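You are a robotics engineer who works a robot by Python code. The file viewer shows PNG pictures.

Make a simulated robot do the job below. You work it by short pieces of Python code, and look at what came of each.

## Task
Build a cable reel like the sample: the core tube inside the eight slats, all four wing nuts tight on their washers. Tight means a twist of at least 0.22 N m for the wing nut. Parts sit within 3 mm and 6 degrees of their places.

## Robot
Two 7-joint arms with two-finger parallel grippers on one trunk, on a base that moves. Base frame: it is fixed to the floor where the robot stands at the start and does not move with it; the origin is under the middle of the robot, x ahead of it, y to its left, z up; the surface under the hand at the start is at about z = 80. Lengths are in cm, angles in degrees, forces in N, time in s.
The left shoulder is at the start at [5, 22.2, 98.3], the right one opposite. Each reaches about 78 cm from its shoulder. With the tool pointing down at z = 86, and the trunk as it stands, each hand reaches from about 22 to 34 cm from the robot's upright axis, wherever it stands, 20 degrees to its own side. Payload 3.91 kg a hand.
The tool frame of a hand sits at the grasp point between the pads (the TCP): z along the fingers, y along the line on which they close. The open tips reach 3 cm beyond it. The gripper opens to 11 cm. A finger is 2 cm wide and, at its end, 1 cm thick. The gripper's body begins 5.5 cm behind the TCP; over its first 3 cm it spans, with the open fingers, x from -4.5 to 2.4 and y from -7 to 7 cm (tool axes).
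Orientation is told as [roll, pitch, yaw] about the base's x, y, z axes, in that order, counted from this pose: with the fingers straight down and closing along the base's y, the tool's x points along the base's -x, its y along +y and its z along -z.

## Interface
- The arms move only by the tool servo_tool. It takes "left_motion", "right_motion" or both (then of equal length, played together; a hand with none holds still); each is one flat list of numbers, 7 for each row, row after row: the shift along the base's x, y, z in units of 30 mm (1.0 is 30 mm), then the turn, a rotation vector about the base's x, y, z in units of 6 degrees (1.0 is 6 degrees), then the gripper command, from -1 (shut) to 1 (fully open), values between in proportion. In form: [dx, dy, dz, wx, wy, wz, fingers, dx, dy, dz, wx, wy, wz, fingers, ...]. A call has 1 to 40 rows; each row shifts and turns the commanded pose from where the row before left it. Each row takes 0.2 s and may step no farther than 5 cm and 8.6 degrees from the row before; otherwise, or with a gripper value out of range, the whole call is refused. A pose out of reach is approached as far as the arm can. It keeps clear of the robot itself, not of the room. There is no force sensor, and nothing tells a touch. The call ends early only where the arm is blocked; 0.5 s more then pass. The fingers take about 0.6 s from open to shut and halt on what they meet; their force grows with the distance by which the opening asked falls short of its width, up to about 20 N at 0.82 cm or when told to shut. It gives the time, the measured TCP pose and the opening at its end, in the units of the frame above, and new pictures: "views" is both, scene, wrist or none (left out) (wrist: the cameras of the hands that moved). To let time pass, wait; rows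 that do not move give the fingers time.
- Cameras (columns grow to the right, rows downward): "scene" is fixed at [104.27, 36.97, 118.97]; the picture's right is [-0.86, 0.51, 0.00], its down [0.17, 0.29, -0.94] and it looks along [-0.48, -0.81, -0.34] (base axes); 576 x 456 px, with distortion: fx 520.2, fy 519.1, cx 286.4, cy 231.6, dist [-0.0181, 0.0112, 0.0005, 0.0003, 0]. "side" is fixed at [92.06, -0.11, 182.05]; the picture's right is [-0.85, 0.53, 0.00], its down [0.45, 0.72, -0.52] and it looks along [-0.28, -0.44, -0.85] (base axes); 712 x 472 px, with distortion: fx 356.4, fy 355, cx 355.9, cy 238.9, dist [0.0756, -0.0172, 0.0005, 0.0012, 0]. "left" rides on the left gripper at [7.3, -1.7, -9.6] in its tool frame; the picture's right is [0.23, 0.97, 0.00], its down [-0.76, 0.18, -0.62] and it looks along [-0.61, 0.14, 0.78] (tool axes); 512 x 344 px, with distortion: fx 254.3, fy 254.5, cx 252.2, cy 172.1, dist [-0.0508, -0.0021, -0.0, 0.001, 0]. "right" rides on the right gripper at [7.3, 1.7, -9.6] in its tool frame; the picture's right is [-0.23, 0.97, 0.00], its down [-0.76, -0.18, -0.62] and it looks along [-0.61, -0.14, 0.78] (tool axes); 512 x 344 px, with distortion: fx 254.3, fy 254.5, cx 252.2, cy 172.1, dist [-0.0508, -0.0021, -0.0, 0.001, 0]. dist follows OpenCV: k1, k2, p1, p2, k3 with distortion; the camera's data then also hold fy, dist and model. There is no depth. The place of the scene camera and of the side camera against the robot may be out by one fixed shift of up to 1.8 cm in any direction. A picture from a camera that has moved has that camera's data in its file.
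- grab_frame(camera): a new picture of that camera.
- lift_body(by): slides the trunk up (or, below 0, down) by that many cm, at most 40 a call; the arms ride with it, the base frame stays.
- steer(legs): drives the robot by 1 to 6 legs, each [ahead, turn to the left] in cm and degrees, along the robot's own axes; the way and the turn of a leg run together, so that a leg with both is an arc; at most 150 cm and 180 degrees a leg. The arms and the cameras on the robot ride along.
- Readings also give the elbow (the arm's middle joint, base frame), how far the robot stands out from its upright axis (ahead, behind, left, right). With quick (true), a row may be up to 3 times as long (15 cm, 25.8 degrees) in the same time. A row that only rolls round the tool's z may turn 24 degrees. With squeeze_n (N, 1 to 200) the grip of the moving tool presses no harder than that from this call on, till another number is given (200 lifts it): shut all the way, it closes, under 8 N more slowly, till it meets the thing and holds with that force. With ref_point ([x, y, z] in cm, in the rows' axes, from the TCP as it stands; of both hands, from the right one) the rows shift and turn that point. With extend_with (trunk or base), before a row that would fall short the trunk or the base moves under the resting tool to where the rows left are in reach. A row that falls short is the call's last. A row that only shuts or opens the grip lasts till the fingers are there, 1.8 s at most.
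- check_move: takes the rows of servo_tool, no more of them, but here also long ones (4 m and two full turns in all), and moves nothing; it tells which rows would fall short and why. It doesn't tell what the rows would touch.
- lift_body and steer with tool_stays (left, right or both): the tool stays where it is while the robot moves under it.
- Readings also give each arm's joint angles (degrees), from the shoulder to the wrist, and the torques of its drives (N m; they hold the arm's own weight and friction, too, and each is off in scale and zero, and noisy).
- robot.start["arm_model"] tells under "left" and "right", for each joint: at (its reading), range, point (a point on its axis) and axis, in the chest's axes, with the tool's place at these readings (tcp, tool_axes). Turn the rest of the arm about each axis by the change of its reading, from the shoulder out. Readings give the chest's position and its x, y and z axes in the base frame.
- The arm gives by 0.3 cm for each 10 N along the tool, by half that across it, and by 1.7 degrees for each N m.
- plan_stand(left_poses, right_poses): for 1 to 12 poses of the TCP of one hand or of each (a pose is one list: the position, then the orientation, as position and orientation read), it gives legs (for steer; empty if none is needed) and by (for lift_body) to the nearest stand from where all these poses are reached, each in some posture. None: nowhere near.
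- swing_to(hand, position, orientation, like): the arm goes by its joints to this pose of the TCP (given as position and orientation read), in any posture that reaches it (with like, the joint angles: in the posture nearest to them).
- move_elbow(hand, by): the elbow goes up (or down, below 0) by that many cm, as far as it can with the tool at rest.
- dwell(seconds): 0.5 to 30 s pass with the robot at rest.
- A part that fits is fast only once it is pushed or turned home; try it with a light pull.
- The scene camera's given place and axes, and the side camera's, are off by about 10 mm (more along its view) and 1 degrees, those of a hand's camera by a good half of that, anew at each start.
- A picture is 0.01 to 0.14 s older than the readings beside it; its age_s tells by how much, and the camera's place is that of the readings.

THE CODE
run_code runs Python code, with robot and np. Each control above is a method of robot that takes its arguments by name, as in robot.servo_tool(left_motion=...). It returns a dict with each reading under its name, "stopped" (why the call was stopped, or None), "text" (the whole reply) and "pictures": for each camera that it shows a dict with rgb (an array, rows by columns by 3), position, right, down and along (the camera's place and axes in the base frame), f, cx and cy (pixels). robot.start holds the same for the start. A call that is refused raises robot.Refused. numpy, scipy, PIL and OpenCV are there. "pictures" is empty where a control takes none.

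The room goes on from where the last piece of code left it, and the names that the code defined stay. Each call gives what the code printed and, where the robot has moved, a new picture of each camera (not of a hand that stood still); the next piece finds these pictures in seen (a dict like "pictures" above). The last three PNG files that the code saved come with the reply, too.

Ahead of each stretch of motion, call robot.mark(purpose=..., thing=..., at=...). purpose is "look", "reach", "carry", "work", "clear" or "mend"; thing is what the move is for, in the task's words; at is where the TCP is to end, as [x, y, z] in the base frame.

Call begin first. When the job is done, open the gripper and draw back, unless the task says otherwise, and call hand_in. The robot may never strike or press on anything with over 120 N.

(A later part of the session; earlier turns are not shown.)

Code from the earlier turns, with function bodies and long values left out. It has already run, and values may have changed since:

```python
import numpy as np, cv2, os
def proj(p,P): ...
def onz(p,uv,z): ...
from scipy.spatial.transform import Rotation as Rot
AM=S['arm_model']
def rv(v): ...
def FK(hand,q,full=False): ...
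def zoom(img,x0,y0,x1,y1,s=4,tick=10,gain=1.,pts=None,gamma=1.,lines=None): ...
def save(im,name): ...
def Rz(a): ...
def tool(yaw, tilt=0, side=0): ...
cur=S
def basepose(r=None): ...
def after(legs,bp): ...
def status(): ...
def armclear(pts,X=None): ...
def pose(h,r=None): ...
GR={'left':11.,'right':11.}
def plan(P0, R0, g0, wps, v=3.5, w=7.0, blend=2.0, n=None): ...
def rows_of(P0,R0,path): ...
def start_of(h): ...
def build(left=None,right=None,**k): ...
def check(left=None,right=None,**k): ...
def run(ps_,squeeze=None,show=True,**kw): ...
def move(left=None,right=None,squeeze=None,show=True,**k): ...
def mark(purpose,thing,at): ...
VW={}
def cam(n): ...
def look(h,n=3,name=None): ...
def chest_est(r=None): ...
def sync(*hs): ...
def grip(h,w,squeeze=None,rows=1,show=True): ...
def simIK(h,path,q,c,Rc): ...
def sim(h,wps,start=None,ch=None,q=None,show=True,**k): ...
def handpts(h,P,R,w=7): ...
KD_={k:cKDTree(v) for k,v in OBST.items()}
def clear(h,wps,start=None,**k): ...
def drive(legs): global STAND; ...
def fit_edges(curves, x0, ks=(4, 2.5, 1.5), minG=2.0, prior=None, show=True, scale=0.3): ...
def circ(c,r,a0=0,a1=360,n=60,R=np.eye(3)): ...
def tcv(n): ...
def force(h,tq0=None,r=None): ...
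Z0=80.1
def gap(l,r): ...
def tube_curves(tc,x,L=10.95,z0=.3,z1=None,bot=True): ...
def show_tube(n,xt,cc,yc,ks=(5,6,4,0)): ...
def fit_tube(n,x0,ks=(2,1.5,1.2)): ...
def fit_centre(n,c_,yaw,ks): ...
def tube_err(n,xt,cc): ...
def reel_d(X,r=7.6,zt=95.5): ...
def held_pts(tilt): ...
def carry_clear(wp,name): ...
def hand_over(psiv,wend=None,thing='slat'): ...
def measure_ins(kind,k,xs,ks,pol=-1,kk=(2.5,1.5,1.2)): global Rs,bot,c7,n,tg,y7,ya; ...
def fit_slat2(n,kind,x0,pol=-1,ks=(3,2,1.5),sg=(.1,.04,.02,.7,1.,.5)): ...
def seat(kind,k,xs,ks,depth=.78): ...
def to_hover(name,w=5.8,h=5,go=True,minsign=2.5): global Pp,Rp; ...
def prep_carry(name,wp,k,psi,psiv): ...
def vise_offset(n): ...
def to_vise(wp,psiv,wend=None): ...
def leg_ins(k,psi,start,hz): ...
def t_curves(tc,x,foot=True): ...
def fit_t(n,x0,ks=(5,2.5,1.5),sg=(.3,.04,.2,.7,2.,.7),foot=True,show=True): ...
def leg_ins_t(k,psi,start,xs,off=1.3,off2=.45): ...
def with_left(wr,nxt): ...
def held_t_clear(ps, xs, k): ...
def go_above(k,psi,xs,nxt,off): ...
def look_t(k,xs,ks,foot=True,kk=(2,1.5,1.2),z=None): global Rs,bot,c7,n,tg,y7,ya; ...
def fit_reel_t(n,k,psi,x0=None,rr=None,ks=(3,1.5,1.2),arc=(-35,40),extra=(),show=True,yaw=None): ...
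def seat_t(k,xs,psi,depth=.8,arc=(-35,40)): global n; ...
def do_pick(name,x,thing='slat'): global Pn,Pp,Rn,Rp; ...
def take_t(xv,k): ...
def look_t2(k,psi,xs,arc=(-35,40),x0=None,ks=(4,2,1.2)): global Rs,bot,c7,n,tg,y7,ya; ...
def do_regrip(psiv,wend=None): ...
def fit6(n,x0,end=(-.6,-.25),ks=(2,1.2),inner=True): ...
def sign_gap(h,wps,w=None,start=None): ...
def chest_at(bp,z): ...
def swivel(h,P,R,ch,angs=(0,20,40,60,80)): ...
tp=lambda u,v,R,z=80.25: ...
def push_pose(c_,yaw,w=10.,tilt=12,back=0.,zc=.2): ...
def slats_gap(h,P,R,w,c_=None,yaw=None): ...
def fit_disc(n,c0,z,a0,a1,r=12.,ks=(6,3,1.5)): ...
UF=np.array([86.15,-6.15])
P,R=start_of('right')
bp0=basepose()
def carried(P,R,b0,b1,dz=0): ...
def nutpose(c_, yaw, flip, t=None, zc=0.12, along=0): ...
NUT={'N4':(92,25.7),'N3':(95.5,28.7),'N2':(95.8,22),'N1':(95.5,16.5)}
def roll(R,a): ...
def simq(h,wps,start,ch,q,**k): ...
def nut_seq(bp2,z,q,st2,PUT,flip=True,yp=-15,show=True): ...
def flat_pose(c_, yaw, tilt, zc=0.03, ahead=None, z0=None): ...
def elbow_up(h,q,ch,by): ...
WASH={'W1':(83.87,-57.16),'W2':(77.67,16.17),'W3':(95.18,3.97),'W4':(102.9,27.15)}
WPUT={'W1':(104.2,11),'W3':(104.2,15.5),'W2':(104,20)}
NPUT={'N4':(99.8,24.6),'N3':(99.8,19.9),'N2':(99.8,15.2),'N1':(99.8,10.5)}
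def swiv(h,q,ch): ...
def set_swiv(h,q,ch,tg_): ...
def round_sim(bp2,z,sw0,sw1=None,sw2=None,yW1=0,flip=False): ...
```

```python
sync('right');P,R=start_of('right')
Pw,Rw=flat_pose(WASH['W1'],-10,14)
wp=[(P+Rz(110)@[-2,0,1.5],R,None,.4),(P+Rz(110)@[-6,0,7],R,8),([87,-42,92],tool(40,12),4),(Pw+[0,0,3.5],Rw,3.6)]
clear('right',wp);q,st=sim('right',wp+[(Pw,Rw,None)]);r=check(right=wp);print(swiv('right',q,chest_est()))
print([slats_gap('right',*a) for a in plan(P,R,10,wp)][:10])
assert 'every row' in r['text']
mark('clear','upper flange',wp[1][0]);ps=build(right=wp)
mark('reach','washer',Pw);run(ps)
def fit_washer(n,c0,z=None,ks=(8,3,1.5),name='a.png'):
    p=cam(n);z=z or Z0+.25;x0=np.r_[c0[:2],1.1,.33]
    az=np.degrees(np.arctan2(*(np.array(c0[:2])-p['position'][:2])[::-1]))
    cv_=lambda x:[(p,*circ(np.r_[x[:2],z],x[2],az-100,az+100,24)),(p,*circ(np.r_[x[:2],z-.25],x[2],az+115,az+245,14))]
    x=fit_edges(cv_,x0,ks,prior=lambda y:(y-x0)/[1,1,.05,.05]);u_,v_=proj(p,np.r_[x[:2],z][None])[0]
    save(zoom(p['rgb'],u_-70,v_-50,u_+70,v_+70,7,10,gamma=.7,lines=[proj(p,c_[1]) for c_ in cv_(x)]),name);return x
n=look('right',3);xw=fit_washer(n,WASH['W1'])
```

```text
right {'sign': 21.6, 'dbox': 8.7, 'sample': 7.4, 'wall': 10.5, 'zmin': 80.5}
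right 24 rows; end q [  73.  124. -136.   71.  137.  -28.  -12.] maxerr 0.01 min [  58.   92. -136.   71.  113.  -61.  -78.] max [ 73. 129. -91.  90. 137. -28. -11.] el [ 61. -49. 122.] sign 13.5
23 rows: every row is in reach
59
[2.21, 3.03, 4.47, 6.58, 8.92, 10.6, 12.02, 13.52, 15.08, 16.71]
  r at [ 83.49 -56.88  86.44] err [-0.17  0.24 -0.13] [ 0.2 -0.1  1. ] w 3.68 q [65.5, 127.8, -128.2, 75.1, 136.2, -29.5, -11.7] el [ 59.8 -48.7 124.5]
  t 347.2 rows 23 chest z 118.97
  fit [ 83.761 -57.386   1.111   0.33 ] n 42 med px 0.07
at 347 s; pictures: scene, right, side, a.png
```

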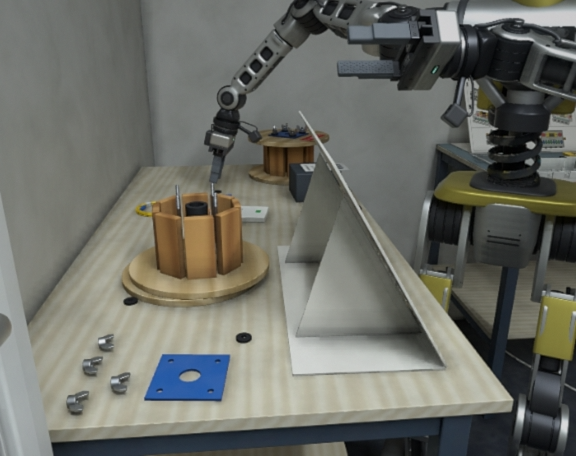

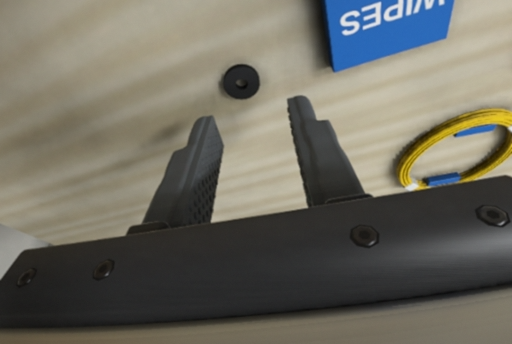

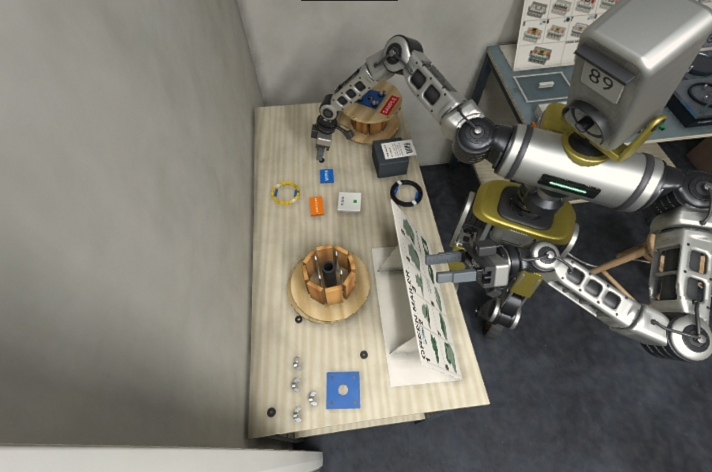

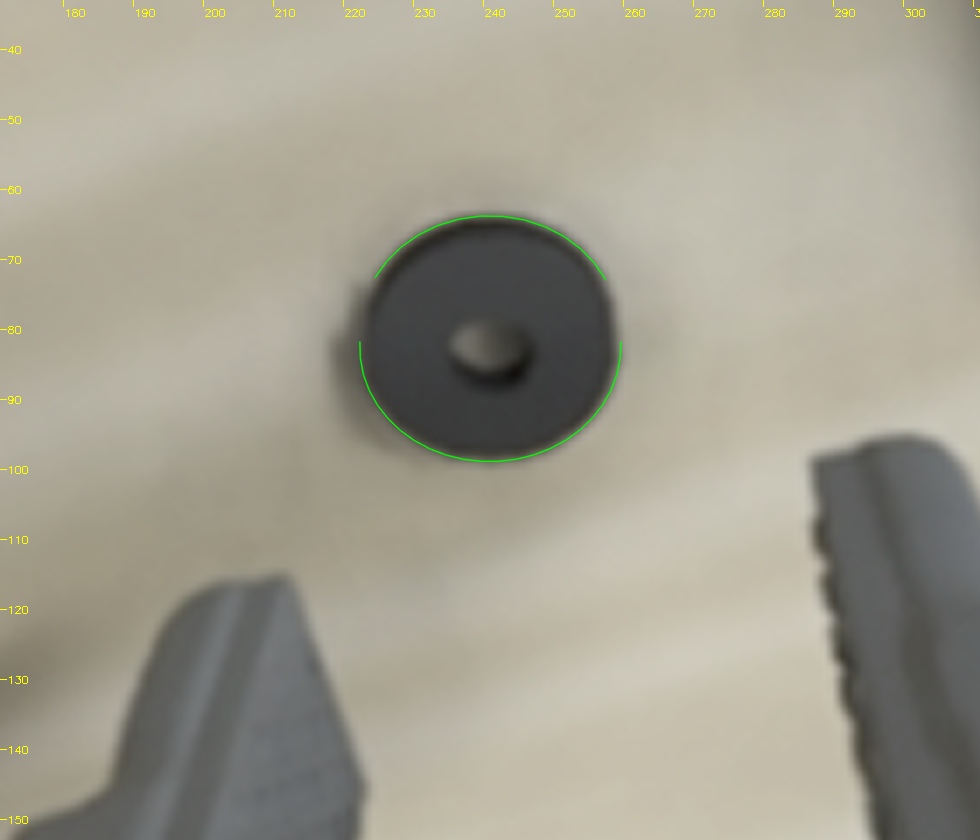

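```python
def rel_goal(h,Pd,Rd):
    # command that should bring the measured pose to Pd,Rd
    P,R=pose(h);Pc,Rc_=start_of(h);return Pc+(Pd-P),Rd@R.T@Rc_
Pw,Rw=flat_pose(xw,-10,14,zc=0.0)
Pg,Rg=rel_goal('right',Pw,Rw);tq0=np.array(cur['right_joint torques'])
mark('reach','washer',Pw);move(right=[(Pg+[0,0,.6],Rg,3.2,.5),(Pg,Rg,3.2,.12)])
print(pose('right')[0]-Pw,force('right',tq0)[0])
n=look('right',3);xw2=fit_washer(n,xw,ks=(3,1.5))
```

```text
r at [ 83.55 -57.35  83.16] err [-0.18  0.24 -0.01] [ 0.2 -0.4  1.1] w 3.26 q [74.4, 125.8, -135.2, 70.5, 133.0, -28.5, -10.5] el [ 59.9 -48.9 121.6]
  t 348.6 rows 6 chest z 118.97
[-0.00568364 -0.00103013  0.11895029] [-0.4  0.3  3.2]
  fit [ 83.767 -57.407   1.122   0.33 ] n 42 med px 0.1
at 349 s; pictures: scene, right, side, a.png
```

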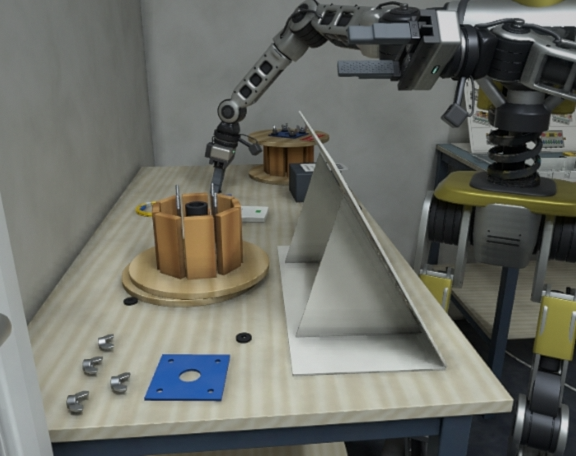

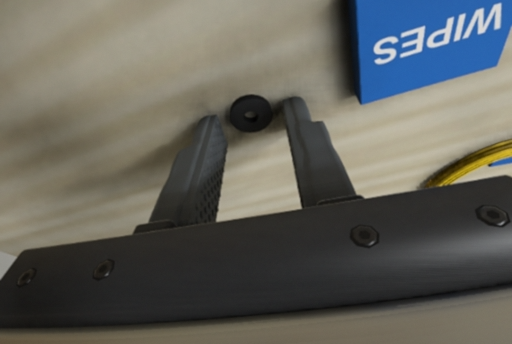

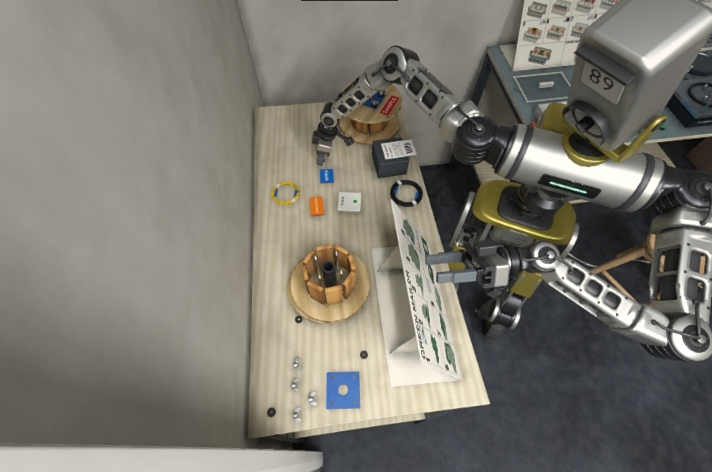

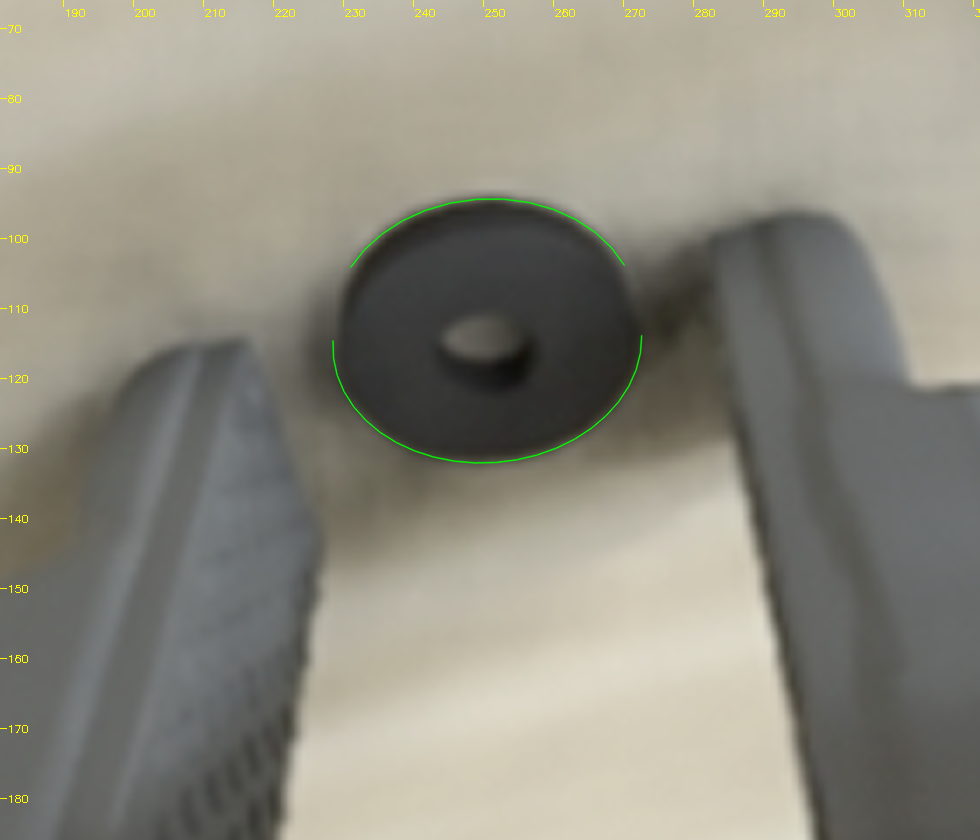

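```python
w=grip('right',0)
P,R=start_of('right');mark('carry','washer',[88,-34,101]);move(right=[(P+[0,0,4],R,None,.5)])
def washer_in_hand(n,tilt,x0=None,ks=(5,2.5,1.5),name='a.png',TH_=.28):
    tc=tcv(n);Rt=tool(0,tilt).T;Pw,Rw=flat_pose([0,0],0,tilt,zc=.1,z0=0);c0=Rw.T@([0,0,TH_]-Pw)
    x0=np.r_[c0,0,0] if x0 is None else np.array(x0)
    def cv_(x):
        Rm=rv(np.radians([x[3],x[4],0]))@Rt;C=np.array(x[:3])
        return [(tc,*circ(C,1.1,-55,55,14,Rm)),(tc,*circ(C-Rm[:,2]*TH_,1.1,125,235,14,Rm)),(tc,*circ(C,.35,-75,75,10,Rm))]
    x=fit_edges(cv_,x0,ks,prior=lambda y:(y-x0)/[.3,.05,.1,2,4]);u_,v_=proj(tc,x[None,:3])[0]
    save(zoom(tc['rgb'],u_-60,v_-45,u_+60,v_+55,8,10,gamma=.6,lines=[proj(tc,c_[1]) for c_ in cv_(x)]),name);print(c0.round(2));return x
n=look('right',3);xh=washer_in_hand(n,14)
```

```text
grip right 1.98 t 349.2 err [-0.25  0.25 -0.09]
  r at [ 83.43 -57.28  87.02] err [-0.3   0.31 -0.16] [ 0.2 -0.3  1.2] w 1.98 q [66.5, 129.4, -126.7, 75.3, 132.1, -31.1, -8.8] el [ 58.8 -48.8 124.7]
  t 350.6 rows 5 chest z 118.91
  fit [ 0.427 -0.016  2.808  0.363 -1.003] n 40 med px 0.05
[0.47 0.   2.73]
at 351 s; pictures: scene, right, side, a.png
```

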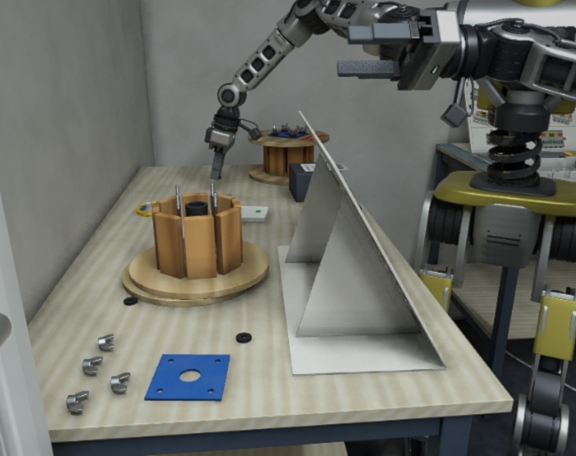

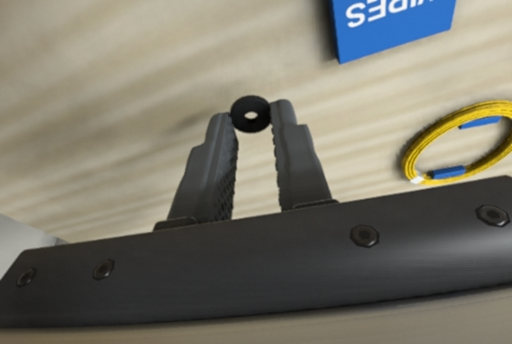

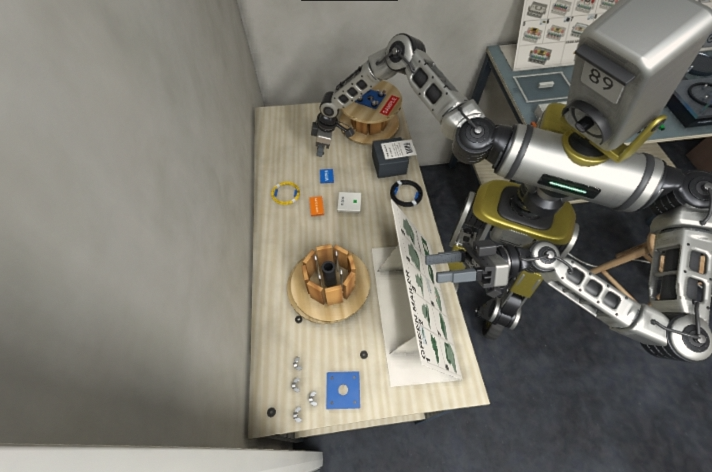

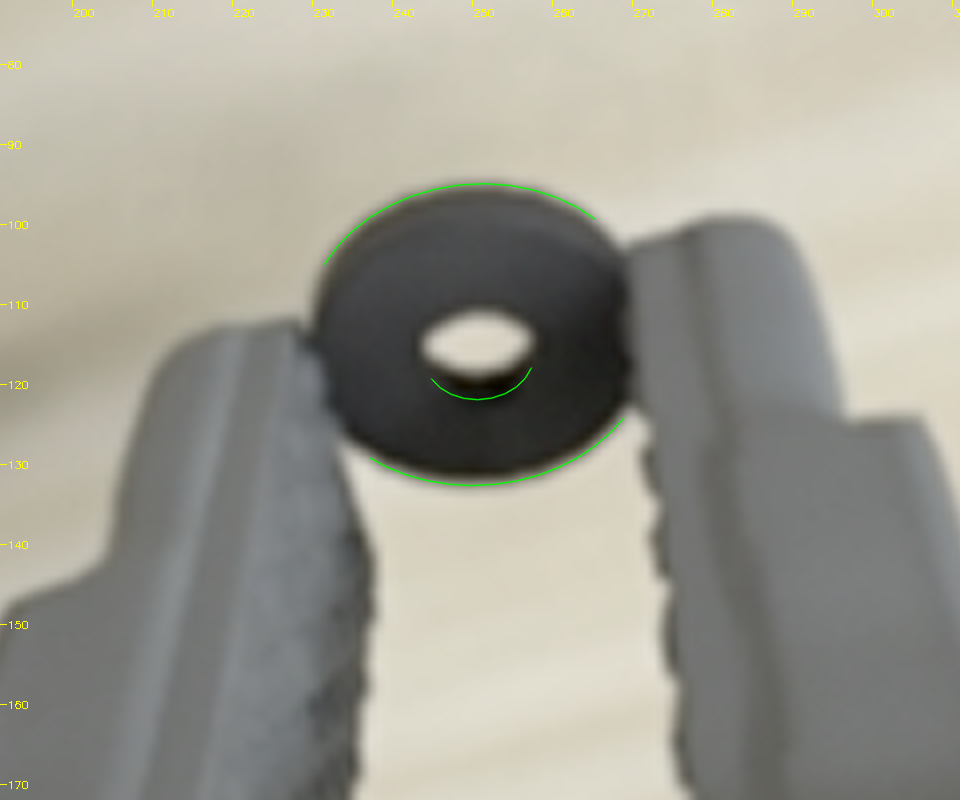

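```python
sync('right')
wp=[([85,-52,95],tool(-11,14),None),([91,-32,102.5],tool(-12,14),None)]
clear('right',wp);q,st=sim('right',wp);print(swiv('right',q,chest_est()))
legs=[[0,36],[23.7,-19]];print(after(legs,basepose()))
def drive_clear(legs,hs=('left','right'),poses=None,qs=None):
    b0=basepose();out={}
    bs=[]
    b=b0
    for a,t in legs:
        bs+=[after([[a*f,t*f]],b) for f in np.linspace(.05,1,12)];b=bs[-1]
    for h in hs:
        P,R=(poses or {}).get(h) or pose(h);X0=handpts(h,P,R,max(cur[h+'_width'],2));ch=chest_est()
        A0=FK(h,np.array((qs or {}).get(h,cur[h+'_joint angles'])),True)[2]@ch[1].T+ch[0];m={k_:99 for k_ in KD_};m['arm']=99;m['reel']=99
        for b in bs:
            Rd=Rz(b[2]-b0[2]);f=lambda X:np.r_[b[:2],0]+(X-np.r_[b0[:2],0])@Rd.T
            for k_,t in KD_.items(): m[k_]=min(m[k_],round(float(t.query(f(X0))[0].min()),1))
            m['arm']=min(m['arm'],float(armclear(f(A0))));m['reel']=min(m['reel'],round(reel_d(f(X0)),1))
        print(h,m)
    print('axis u max',round(max(b[0] for b in bs),2),'end',bs[-1].round(2))
drive_clear(legs,poses={'right':st},qs={'right':q})
```

```text
right {'sign': 16.3, 'dbox': 9.2, 'sample': 7.8, 'wall': 15.2, 'zmin': 84.6}
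right 12 rows; end q [ 13. 134. -65.  99. 129. -39.  38.] maxerr 0.01 min [  13.  130. -125.   77.  129.  -39.   -8.] max [ 64. 134. -65. 100. 132. -31.  38.] el [ 64. -37. 138.] sign 18.8
60
[25.67031168  7.93840187 77.05      ]
left {'sign': 8.3, 'dbox': 57.0, 'sample': 70.3, 'wall': 46.3, 'arm': 17.5, 'reel': 25.7}
right {'sign': 8.3, 'dbox': 31.5, 'sample': 36.8, 'wall': 12.1, 'arm': 14.4, 'reel': 3.8}
axis u max 25.67 end [25.67  7.94 77.05]
at 351 s; pictures: none, as the robot has not moved
```

```python
mark('carry','washer',[104,11,84]);move(right=wp)
legs=[[0,37],[23.4,-19.5]];print(after(legs,basepose()))
drive(legs);status();ch=chest_est();print('swivel',swiv('right',cur['right_joint angles'],ch))
n=look('right',3);save(zoom(VW[n]['rgb'],0,0,512,260,2.5,20),'a.png')
```

```text
r at [ 90.96 -31.96 102.61] err [-0.04  0.04  0.11] [-0.1 -0.2  0.1] w 1.98 q [13.0, 134.6, -65.0, 99.4, 128.3, -38.6, 38.4] el [ 64.1 -36.8 138.3]
  t 353.4 rows 12 chest z 118.9
[25.34760993  7.6509768  77.55      ]
base [26.18  7.36 77.35] t 357.3 None
t 357.3 base [26.18  7.36 77.35] chest z 118.86 [-43.1, 5.1] out [44.6, 29.3, 31.5, 68.8]
  l [ 53.16  42.22 116.98] z [0.956 0.292 0.003] y [-0.241  0.783  0.574] w 6.21 q [72.5, 10.1, -78.8, 113.8, 2.9, -42.0, 34.0] el [  8.5  46.  110.6] fk- [ 0.05 -0.14 -0.08]
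  r [ 94.19  11.81 102.58] z [ 0.243  0.016 -0.97 ] y [-0.085  0.996 -0.005] w 1.98 q [12.7, 134.5, -64.8, 99.2, 128.2, -38.9, 39.0] el [ 69.8  -1.  138.1] fk- [-0.08  0.07 -0.06]
swivel 60
at 357 s; pictures: scene, right, left, side, a.png
```

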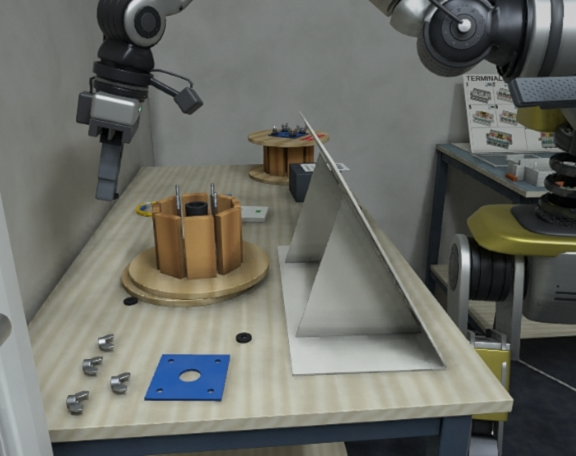

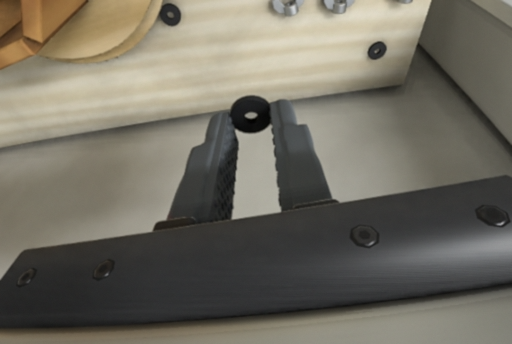

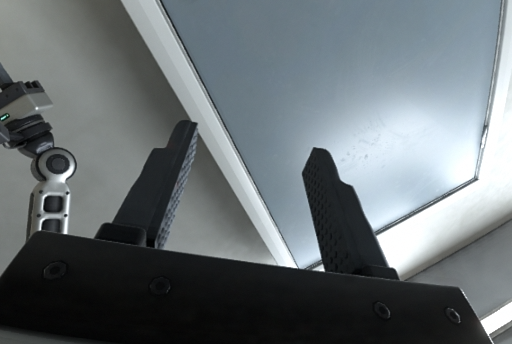

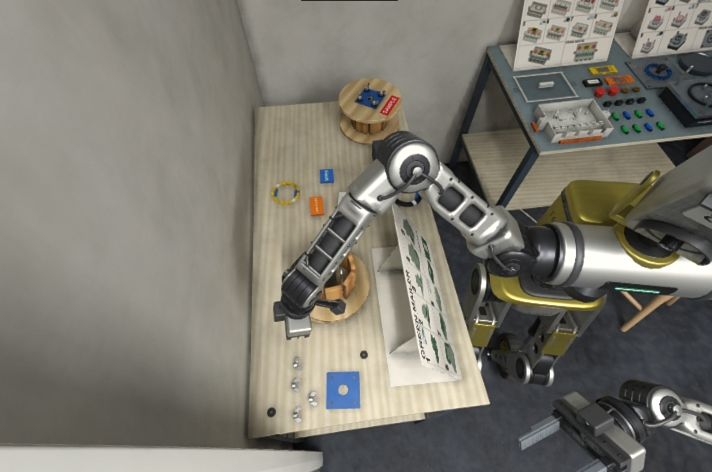

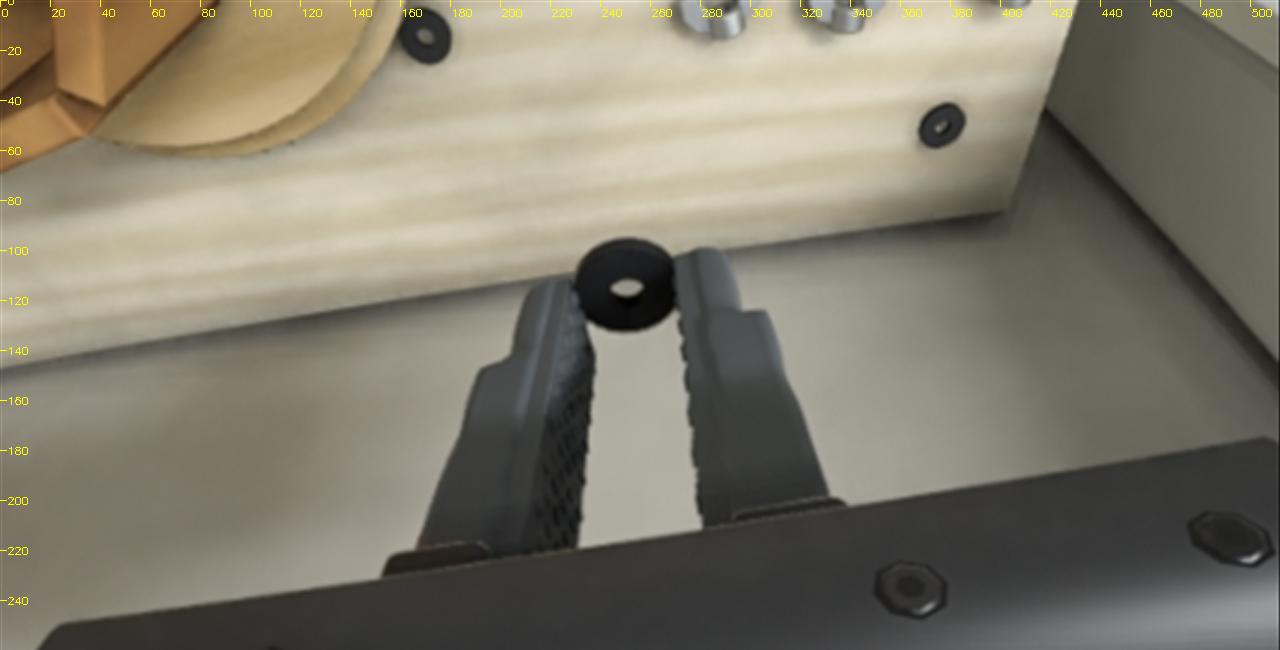

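```python
for k_ in('W3','W4'): print(k_,WASH[k_],fit_washer(n,WASH[k_]).round(2))
def round_sim(sw0=None,sw1=None,flip=False,yp=-20,y2=130):
    ch2=chest_est();q=np.array(cur['right_joint angles']);st=pose('right')
    if sw0: q=set_swiv('right',q,ch2,sw0);print(q.round())
    def go(tag,wps,**k):
        nonlocal q,st
        q,st,c1,e1,Q=simq('right',wps,st,ch2,q,**k);print('  ',tag,c1,round(e1,1),q.round().astype(int).tolist(),'sw',swiv('right',q,ch2),'q6',np.abs(Q[:,5]).min().round(),'q7',Q[:,6].min().round(),Q[:,6].max().round())
    def hop(tag,Pn_,Rn_,h=4,**k): go(tag,[(st[0]+[0,0,h],None,None),(Pn_+[0,0,h],Rn_,None),(Pn_,Rn_,None)],**k)
    go('W1 put',[(flat_pose(WPUT['W1'],5,14)[0]+[0,0,6],tool(5,14),None),(*flat_pose(WPUT['W1'],5,14),None)])
    hop('W3',*flat_pose(WASH['W3'],45,14));hop('W3 put',*flat_pose(WPUT['W3'],15,14))
    hop('W2',*flat_pose(WASH['W2'],y2,14));hop('W2 put',*flat_pose(WPUT['W2'],15,14))
    hop('plate',*flat_pose((84.3,24.4),-6,8));hop('plate put',*flat_pose((102.8,3),0,8))
    if sw1: q=set_swiv('right',q,ch2,sw1)
    for k_ in NUT:
        Pn_,Rn_=nutpose(NUT[k_],0,flip);Pq,Rq=nutpose(NPUT[k_],yp,not flip,zc=.7);sg=1 if flip else -1
        hop(k_,Pn_,Rn_);go(k_+' put',[(Pn_+[0,0,5],Rn_,None),((Pn_+Pq)/2+[0,0,6],roll(Rn_,90*sg),None),(Pq+[0,0,4],Rq,None),(Pq,Rq,None)],w=12);flip=not flip
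round_sim();round_sim(y2=100)
```

```text
fit [95.326  3.858  1.099  0.33 ] n 41 med px 0.06
W3 (95.18, 3.97) [95.33  3.86  1.1   0.33]
  fit [103.102  26.98    1.095   0.33 ] n 42 med px 0.06
W4 (102.9, 27.15) [103.1   26.98   1.1    0.33]
   W1 put 6.9 0.0 [8, 93, -62, 56, 122, -38, 27] sw 52 q6 37.0 q7 27.0 39.0
   W3 7.4 0.0 [41, 110, -108, 82, 149, -21, -37] sw 65 q6 21.0 q7 -37.0 27.0
   W3 put 5.6 0.0 [7, 89, -50, 53, 111, -43, 22] sw 39 q6 22.0 q7 -36.0 22.0
   W2 6.1 0.0 [27, 109, -85, 110, 116, -25, -73] sw 53 q6 25.0 q7 -74.0 22.0
   W2 put 3.3 0.0 [11, 81, -37, 50, 92, -52, 28] sw 20 q6 26.0 q7 -74.0 29.0
   plate 3.8 0.0 [-3, 95, -36, 100, 78, -51, 99] sw 32 q6 46.0 q7 29.0 99.0
   plate put 7.6 0.0 [25, 96, -92, 53, 146, -40, 11] sw 66 q6 34.0 q7 11.0 99.0
   N4 3.7 0.0 [-4, 83, -33, 100, 28, -67, 117] sw 21 q6 21.0 q7 12.0 121.0
   N4 put -1.0 0.0 [9, 69, -29, 77, 23, -78, -70] sw 1 q6 60.0 q7 -70.0 118.0
   N3 -0.5 0.0 [2, 73, -31, 90, 18, -70, -71] sw 8 q6 70.0 q7 -71.0 -70.0
   N3 put 0.7 0.0 [-4, 82, -28, 82, 39, -67, 115] sw 21 q6 62.0 q7 -71.0 116.0
   N2 4.0 0.0 [-13, 91, -34, 96, 31, -55, 122] sw 36 q6 54.0 q7 116.0 124.0
   N2 put 7.0 0.0 [-65, 121, -17, 88, 50, -40, -19] sw 85 q6 20.0 q7 -19.0 124.0
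   N1 6.3 0.0 [-55, 114, -23, 102, 17, -49, -13] sw 78 q6 40.0 q7 -19.0 -10.0
   N1 put 6.3 0.0 [14, 98, -70, 90, 42, -49, 132] sw 51 q6 45.0 q7 -12.0 132.0
   W1 put 6.9 0.0 [8, 93, -62, 56, 122, -38, 27] sw 52 q6 37.0 q7 27.0 39.0
   W3 7.4 0.0 [41, 110, -108, 82, 149, -21, -37] sw 65 q6 21.0 q7 -37.0 27.0
   W3 put 5.6 0.0 [7, 89, -50, 53, 111, -43, 22] sw 39 q6 22.0 q7 -36.0 22.0
   W2 5.4 0.0 [8, 112, -74, 115, 103, -9, -28] sw 64 q6 9.0 q7 -34.0 22.0
   W2 put 2.8 0.0 [5, 79, -27, 50, 89, -54, 28] sw 15 q6 10.0 q7 -33.0 29.0
   plate 3.4 0.0 [-22, 99, -21, 100, 81, -47, 100] sw 38 q6 42.0 q7 29.0 100.0
   plate put 7.7 0.0 [21, 96, -89, 53, 148, -39, 10] sw 67 q6 32.0 q7 10.0 100.0
   N4 2.6 0.0 [-15, 79, -19, 100, 26, -69, 113] sw 16 q6 15.0 q7 11.0 125.0
   N4 put 3.4 4.5 [-64, 122, -4, 80, 62, -49, -35] sw 70 q6 32.0 q7 -35.0 117.0
   N3 5.6 3.6 [-64, 124, -5, 92, 41, -47, -28] sw 71 q6 47.0 q7 -37.0 -28.0
   N3 put 2.6 2.1 [-11, 79, -18, 82, 37, -69, 113] sw 17 q6 47.0 q7 -28.0 114.0
   N2 3.3 0.0 [-24, 91, -22, 96, 31, -54, 123] sw 37 q6 52.0 q7 114.0 128.0
   N2 put 7.4 0.0 [-66, 122, -18, 88, 50, -39, -18] sw 87 q6 17.0 q7 -18.0 129.0
   N1 6.2 0.0 [-56, 114, -23, 102, 17, -48, -12] sw 80 q6 39.0 q7 -18.0 -9.0
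   N1 put 6.2 0.0 [13, 98, -70, 90, 42, -49, 132] sw 51 q6 45.0 q7 -11.0 132.0
at 357 s; pictures: a.png
```

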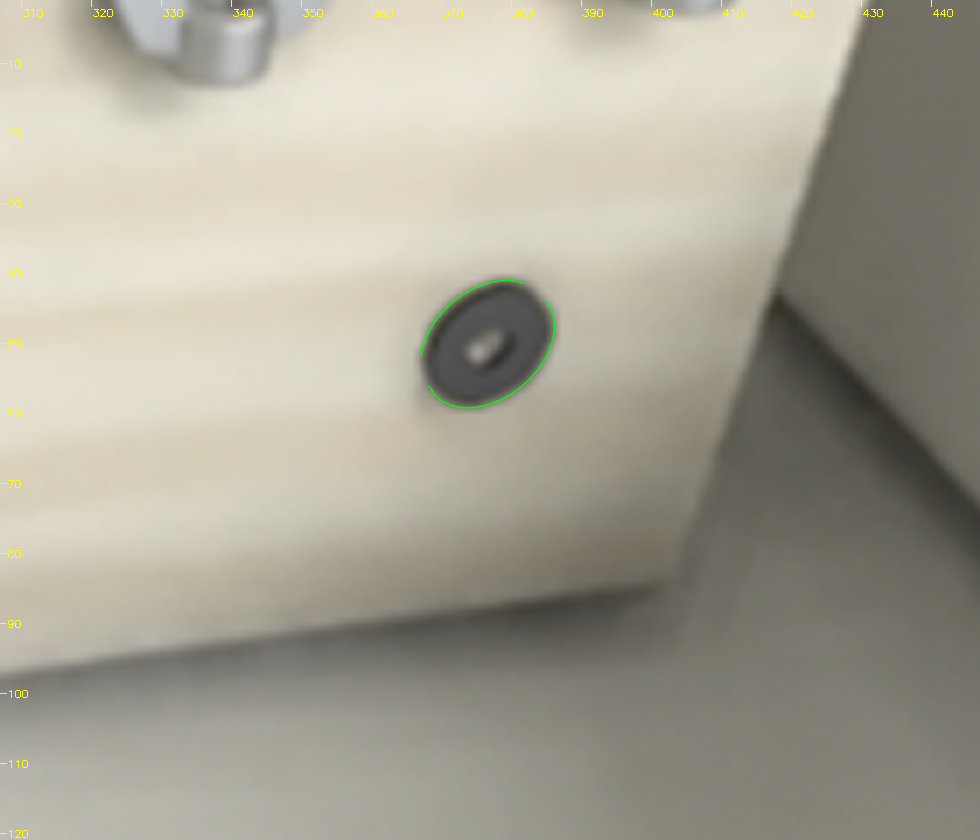

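```python
def guard(h,wps,minsign=2.5,minobs=1.5,reel=True,**k):
    ch=chest_est();q,st,c1,e1,Q=simq(h,wps,start_of(h),ch,cur[h+'_joint angles'],**k)
    path=plan(*start_of(h),GR[h],wps,**k);X=np.vstack([handpts(h,P,R,max(g,2.)) for P,R,g in path])
    o={k_:round(float(t.query(X)[0].min()),1) for k_,t in KD_.items() if k_ in('sign','wall')}
    if reel: o['reel']=min(slats_gap(h,P,R,max(g,2.)) for P,R,g in path)
    print(' guard',len(path),'rows; arm-sign',c1,'err',round(e1,2),o,'zmin',X[:,2].min().round(1),'q',q.round().astype(int).tolist(),'sw',swiv(h,q,ch),'q6min',np.abs(Q[:,5]).min().round())
    return c1>=minsign and e1<.3 and min(o.values())>=minobs
def smove(wps,h='right',minsign=2.5,minobs=1.5,reel=True,**k):
    if not guard(h,wps,minsign,minobs,reel,**k): raise RuntimeError('guard')
    r=robot.check_move(**{h+'_motion':rows_of(*start_of(h),plan(*start_of(h),GR[h],wps,**k)[:40])})
    if 'every row' not in r['text']: print(r['text']);raise RuntimeError('check')
    return move(**{h:wps},**k)
def touch_down(Pd,Rd,h='right',w=None,slow=.5):
    Pg,Rg=rel_goal(h,Pd,Rd);tq0=np.array(cur[h+'_joint torques'])
    smove([(Pg+[0,0,slow],Rg,w,.5),(Pg,Rg,w,.12)],h,minobs=.8)
    e=pose(h)[0]-Pd;print('  off',e.round(2),'F',force(h,tq0)[0]);return e
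sync('right')
Pq,Rq=flat_pose(WPUT['W1'],5,14,zc=.08)
mark('carry','washer',Pq);smove([(Pq+[-1.5,0,7],Rq,None),(Pq+[0,0,1.5],Rq,None,.8)])
touch_down(Pq,Rq)
mark('clear','washer',Pq+[0,0,4]);grip('right',3.4)
```

```text
guard 9 rows; arm-sign 7.7 err 0.02 {'sign': 14.7, 'wall': 2.5, 'reel': 9.07} zmin 81.5 q [9, 96, -63, 58, 123, -38, 27] sw 52 q6min 36.0
  r at [104.    10.93  84.53] err [ 0.01 -0.05 -0.1 ] [-0.3 -0.2 -0.1] w 1.98 q [10.7, 95.5, -64.4, 58.0, 121.7, -38.2, 27.9] el [ 78.    1.5 119.9]
  t 359.5 rows 9 chest z 118.86
 guard 4 rows; arm-sign 6.9 err 0.01 {'sign': 26.0, 'wall': 2.5, 'reel': 8.91} zmin 80.1 q [11, 93, -65, 56, 123, -38, 26] sw 51 q6min 38.0
  r at [103.93  11.04  83.18] err [-0.05  0.01 -0.04] [-0.1 -0.3 -0.3] w 1.98 q [10.6, 93.4, -64.6, 56.3, 122.1, -37.2, 27.2] el [ 78.    1.8 118.9]
  t 360.6 rows 4 chest z 118.86
  off [-0.06  0.06  0.06] F [-2.  -1.5  1.4]
  grip right 3.33 t 361.2 err [-0.1   0.05 -0.07]
at 361 s; pictures: scene, right, side
```

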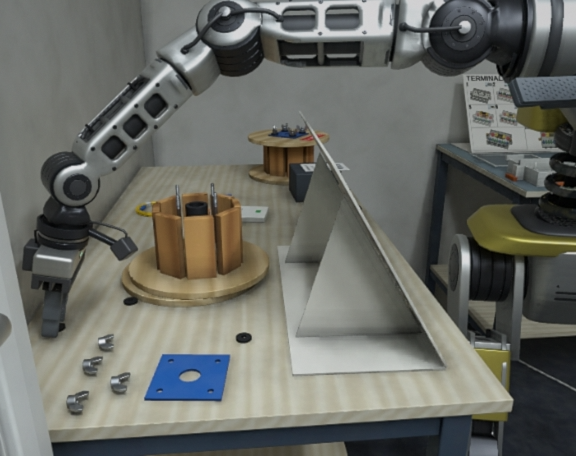

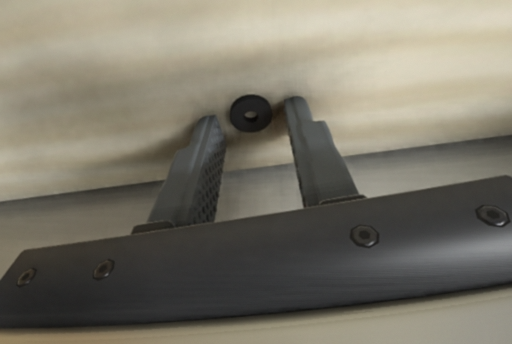

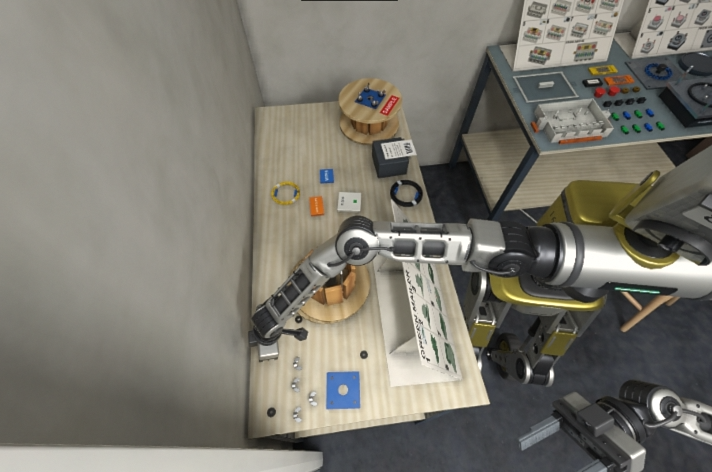

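```python
WASH['W1']=tuple(fit_washer(look('right',2),WPUT['W1'])[:2]);WASH['W3']=(95.33,3.86);WASH['W4']=(103.1,26.98)
P,R=start_of('right')
Pw,Rw=flat_pose(WASH['W3'],-132,14,ahead=.55)
wp=[(P+[-.5,0,3],R,None,.7),([99,10,89],tool(-65,12),3.2),(Pw+[.6,.7,3],Rw,3.2)]
print(guard('right',wp+[(Pw,Rw,None)]))
mark('reach','washer',Pw);smove(wp)
n=look('right',3);xw=fit_washer(n,WASH['W3']);p=cam(n)
c_=fit_disc(n,UF,81.3,0,90,ks=(4,2));print(np.linalg.norm(c_-xw[:2]))
```

```text
fit [104.072  11.092   1.114   0.33 ] n 42 med px 0.12
 guard 24 rows; arm-sign 7.3 err 0.01 {'sign': 23.8, 'wall': 2.5, 'reel': 3.68} zmin 79.9 q [-6, 98, -61, 59, 137, -57, 155] sw 65 q6min 38.0
True
 guard 23 rows; arm-sign 7.4 err 0.02 {'sign': 23.8, 'wall': 2.1, 'reel': 4.6} zmin 80.7 q [-5, 101, -60, 61, 138, -59, 155] sw 65 q6min 38.0
  r at [96.03  4.8  86.  ] err [-0.11  0.   -0.08] [-0.  -0.2 -0.1] w 3.19 q [-5.7, 101.5, -60.1, 61.4, 138.2, -58.6, 155.2] el [ 77.7   2.5 122.7]
  t 366.3 rows 23 chest z 118.95
  fit [95.1    3.822  1.112  0.33 ] n 42 med px 0.21
  fit [86.221 -6.167] n 16 med px 0.6
13.364778131253356
at 366 s; pictures: scene, right, side, a.png
```

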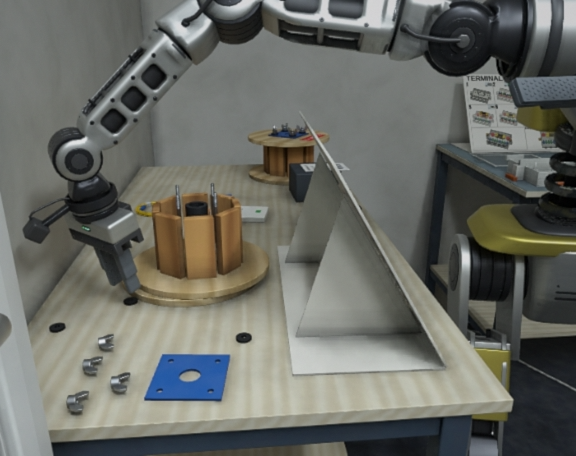

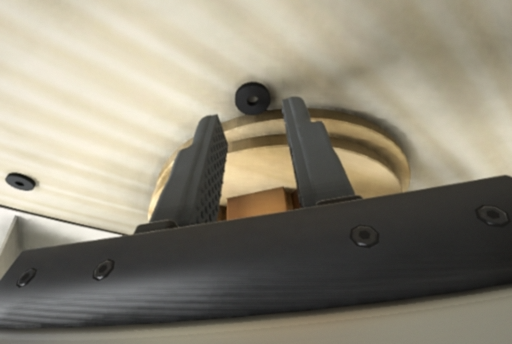

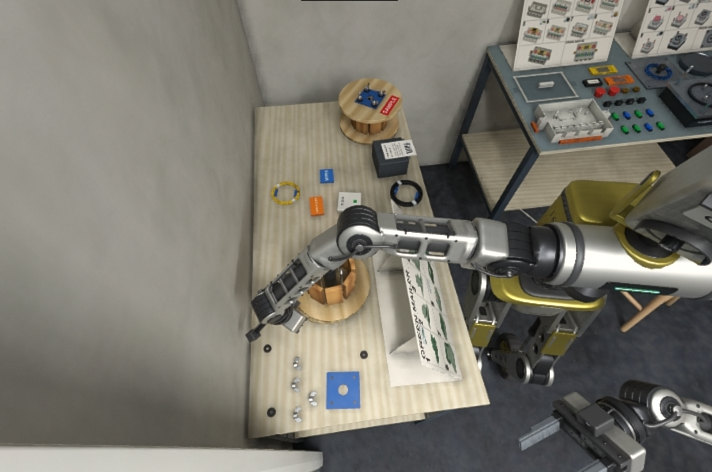

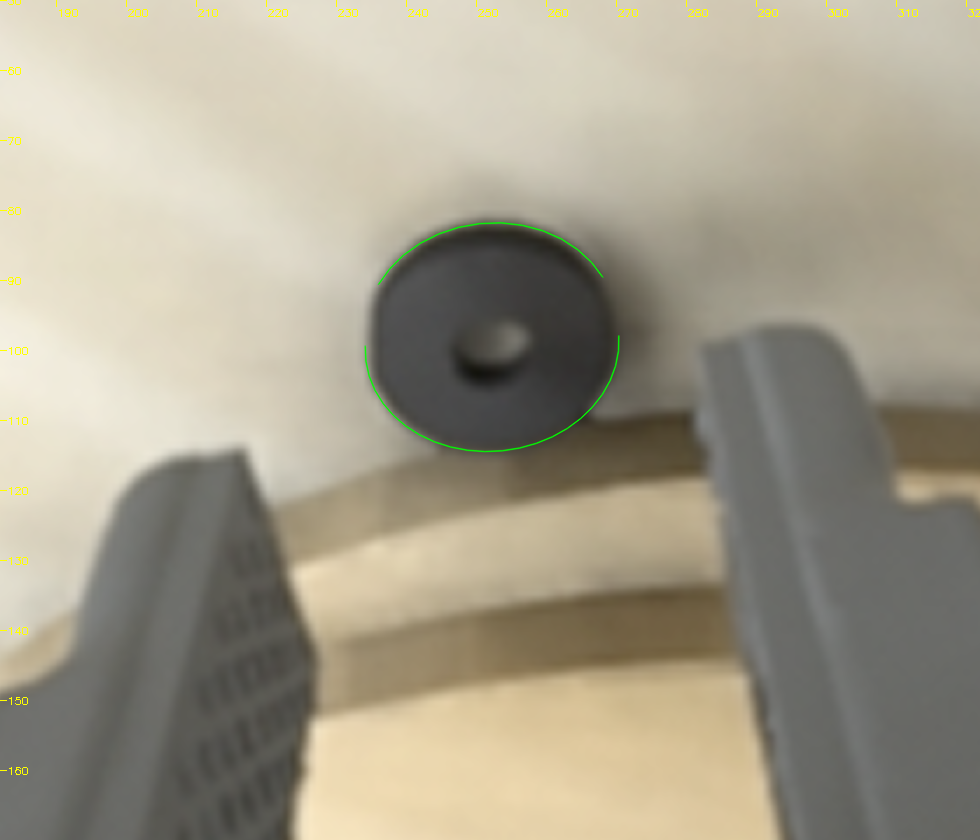

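```python
print(np.linalg.norm(onz(p,(255,112.3),80.1)[0][:2]-xw[:2]))
Pw,Rw=flat_pose(xw,-132,14,zc=.02,ahead=.6)
Pg,Rg=rel_goal('right',Pw,Rw);tq0=np.array(cur['right_joint torques']);bk=Rz(-132)@[-1,0,0]
mark('reach','washer',Pw);smove([(Pg+bk*.45+[0,0,.6],Rg,3.,.5),(Pg,Rg,3.,.12)])
print(pose('right')[0]-Pw,force('right',tq0)[0])
w=grip('right',0);assert 1.8<w<2.3
P,R=start_of('right');dP=pose('right')[0]-Pw
mark('carry','washer',[104,15.5,84]);move(right=[(P+bk*.6+[0,0,3],R,None,.5)])
n=look('right',3);xh=washer_in_hand(n,14,x0=[.3,0,2.8,0,0])
```

```text
1.1651804328285138
 guard 6 rows; arm-sign 8.3 err 0.01 {'sign': 26.3, 'wall': 2.1, 'reel': 3.63} zmin 80.0 q [-6, 98, -60, 59, 137, -57, 155] sw 65 q6min 57.0
  r at [95.44  4.24 83.23] err [-0.01  0.15  0.08] [ 0.2 -0.3 -0.1] w 3.02 q [-6.1, 97.9, -60.5, 60.0, 137.4, -56.3, 154.9] el [ 77.7   2.6 121.3]
  t 368.1 rows 6 chest z 118.95
[0.09483225 0.14624979 0.16284989] [1.6 1.7 2.1]
  grip right 1.98 t 368.7 err [-0.13  0.11  0.04]
  r at [95.75  4.59 86.18] err [-0.11  0.05  0.03] [ 0.2 -0.1 -0.1] w 1.98 q [-5.3, 102.4, -61.5, 62.5, 139.6, -58.1, 154.4] el [ 77.5   2.7 123.5]
  t 370.0 rows 4 chest z 118.95
  fit [ 0.224 -0.013  2.862 -0.091 -1.472] n 40 med px 0.08
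[0.47 0.   2.73]
at 370 s; pictures: scene, right, side, a.png
```

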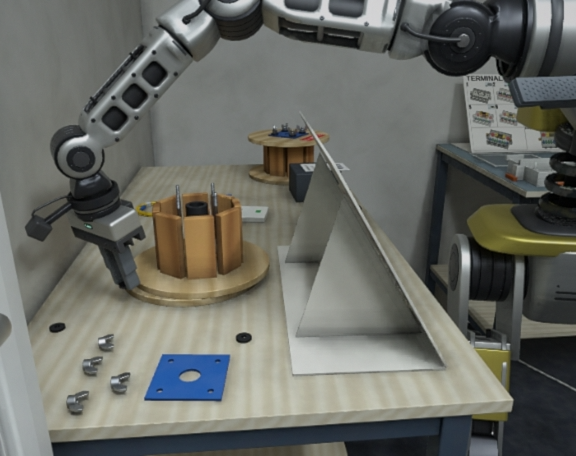

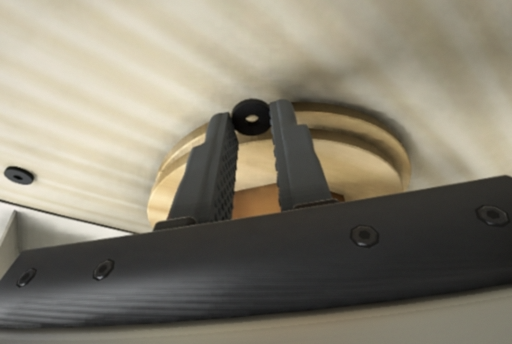

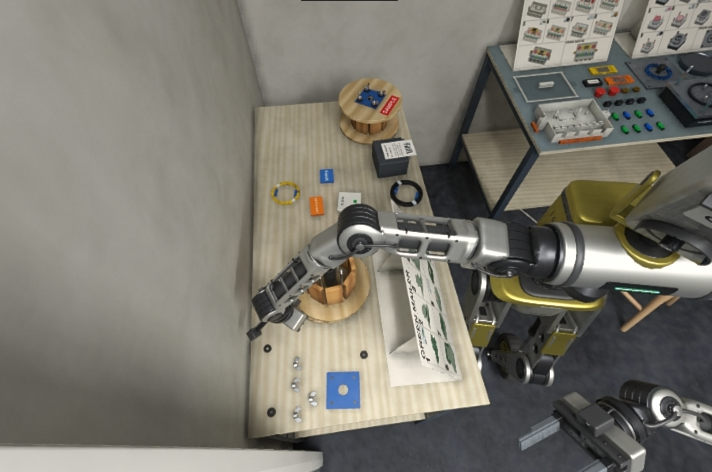

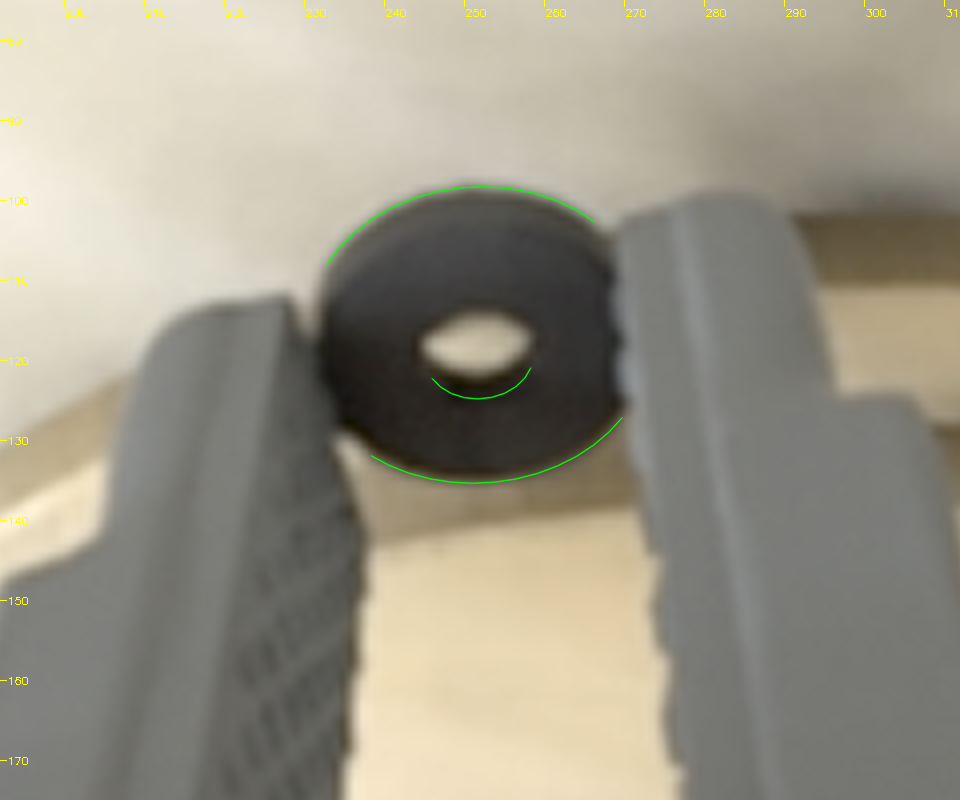

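```python
sync('right')
Pq,Rq=flat_pose(WPUT['W3'],0,14,zc=.13,ahead=.65)
mark('carry','washer',Pq);smove([([98.5,10,87.5],tool(-70,13),None),(Pq+[-.5,0,1.5],Rq,None)],w=9)
touch_down(Pq,Rq)
mark('clear','washer',Pq+[0,0,4]);grip('right',3.2)
WASH['W3']=tuple(fit_washer(look('right',2),WPUT['W3'])[:2])
P,R=start_of('right')
for y2,t2 in((130,14),(110,14),(150,14),(90,0)):
    Pw,Rw=flat_pose(WASH['W2'],y2,t2,zc=.1)
    wp=[(P+[-.5,0,3.5],R,None,.7),([92,17,89],tool(y2*.55,10),3.4),(Pw+[1,0,3.2],Rw,3.4)]
    guard('right',wp+[(Pw,Rw,None)])
```

```text
guard 17 rows; arm-sign 6.7 err 0.01 {'sign': 24.4, 'wall': 2.7, 'reel': 4.35} zmin 81.5 q [2, 92, -45, 59, 105, -45, 44] sw 40 q6min 45.0
Traceback (most recent call last):
  File "code157", line 3, in <module>
    mark('carry','washer',Pq);smove([([98.5,10,87.5],tool(-70,13),None),(Pq+[-.5,0,1.5],Rq,None)],w=9)
                              ~~~~~^^^^^^^^^^^^^^^^^^^^^^^^^^^^^^^^^^^^^^^^^^^^^^^^^^^^^^^^^^^^^^^^^^^
  File "code154", line 12, in smove
    return move(**{h:wps},**k)
  File "code20", line 71, in move
    def move(left=None,right=None,squeeze=None,show=True,**k): return run(build(left,right,**k),squeeze,show)
                                                                      ~~~^^^^^^^^^^^^^^^^^^^^^^^^^^^^^^^^^^^^
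  File "code20", line 59, in run
    r=robot.servo_tool(views='none',**a,**kw);upd(r,False);chest_add(r);bad=bool(r['stopped'])
Refused: row 3 steps farther than a row can; nothing moved
at 370 s; pictures: scene, side
```

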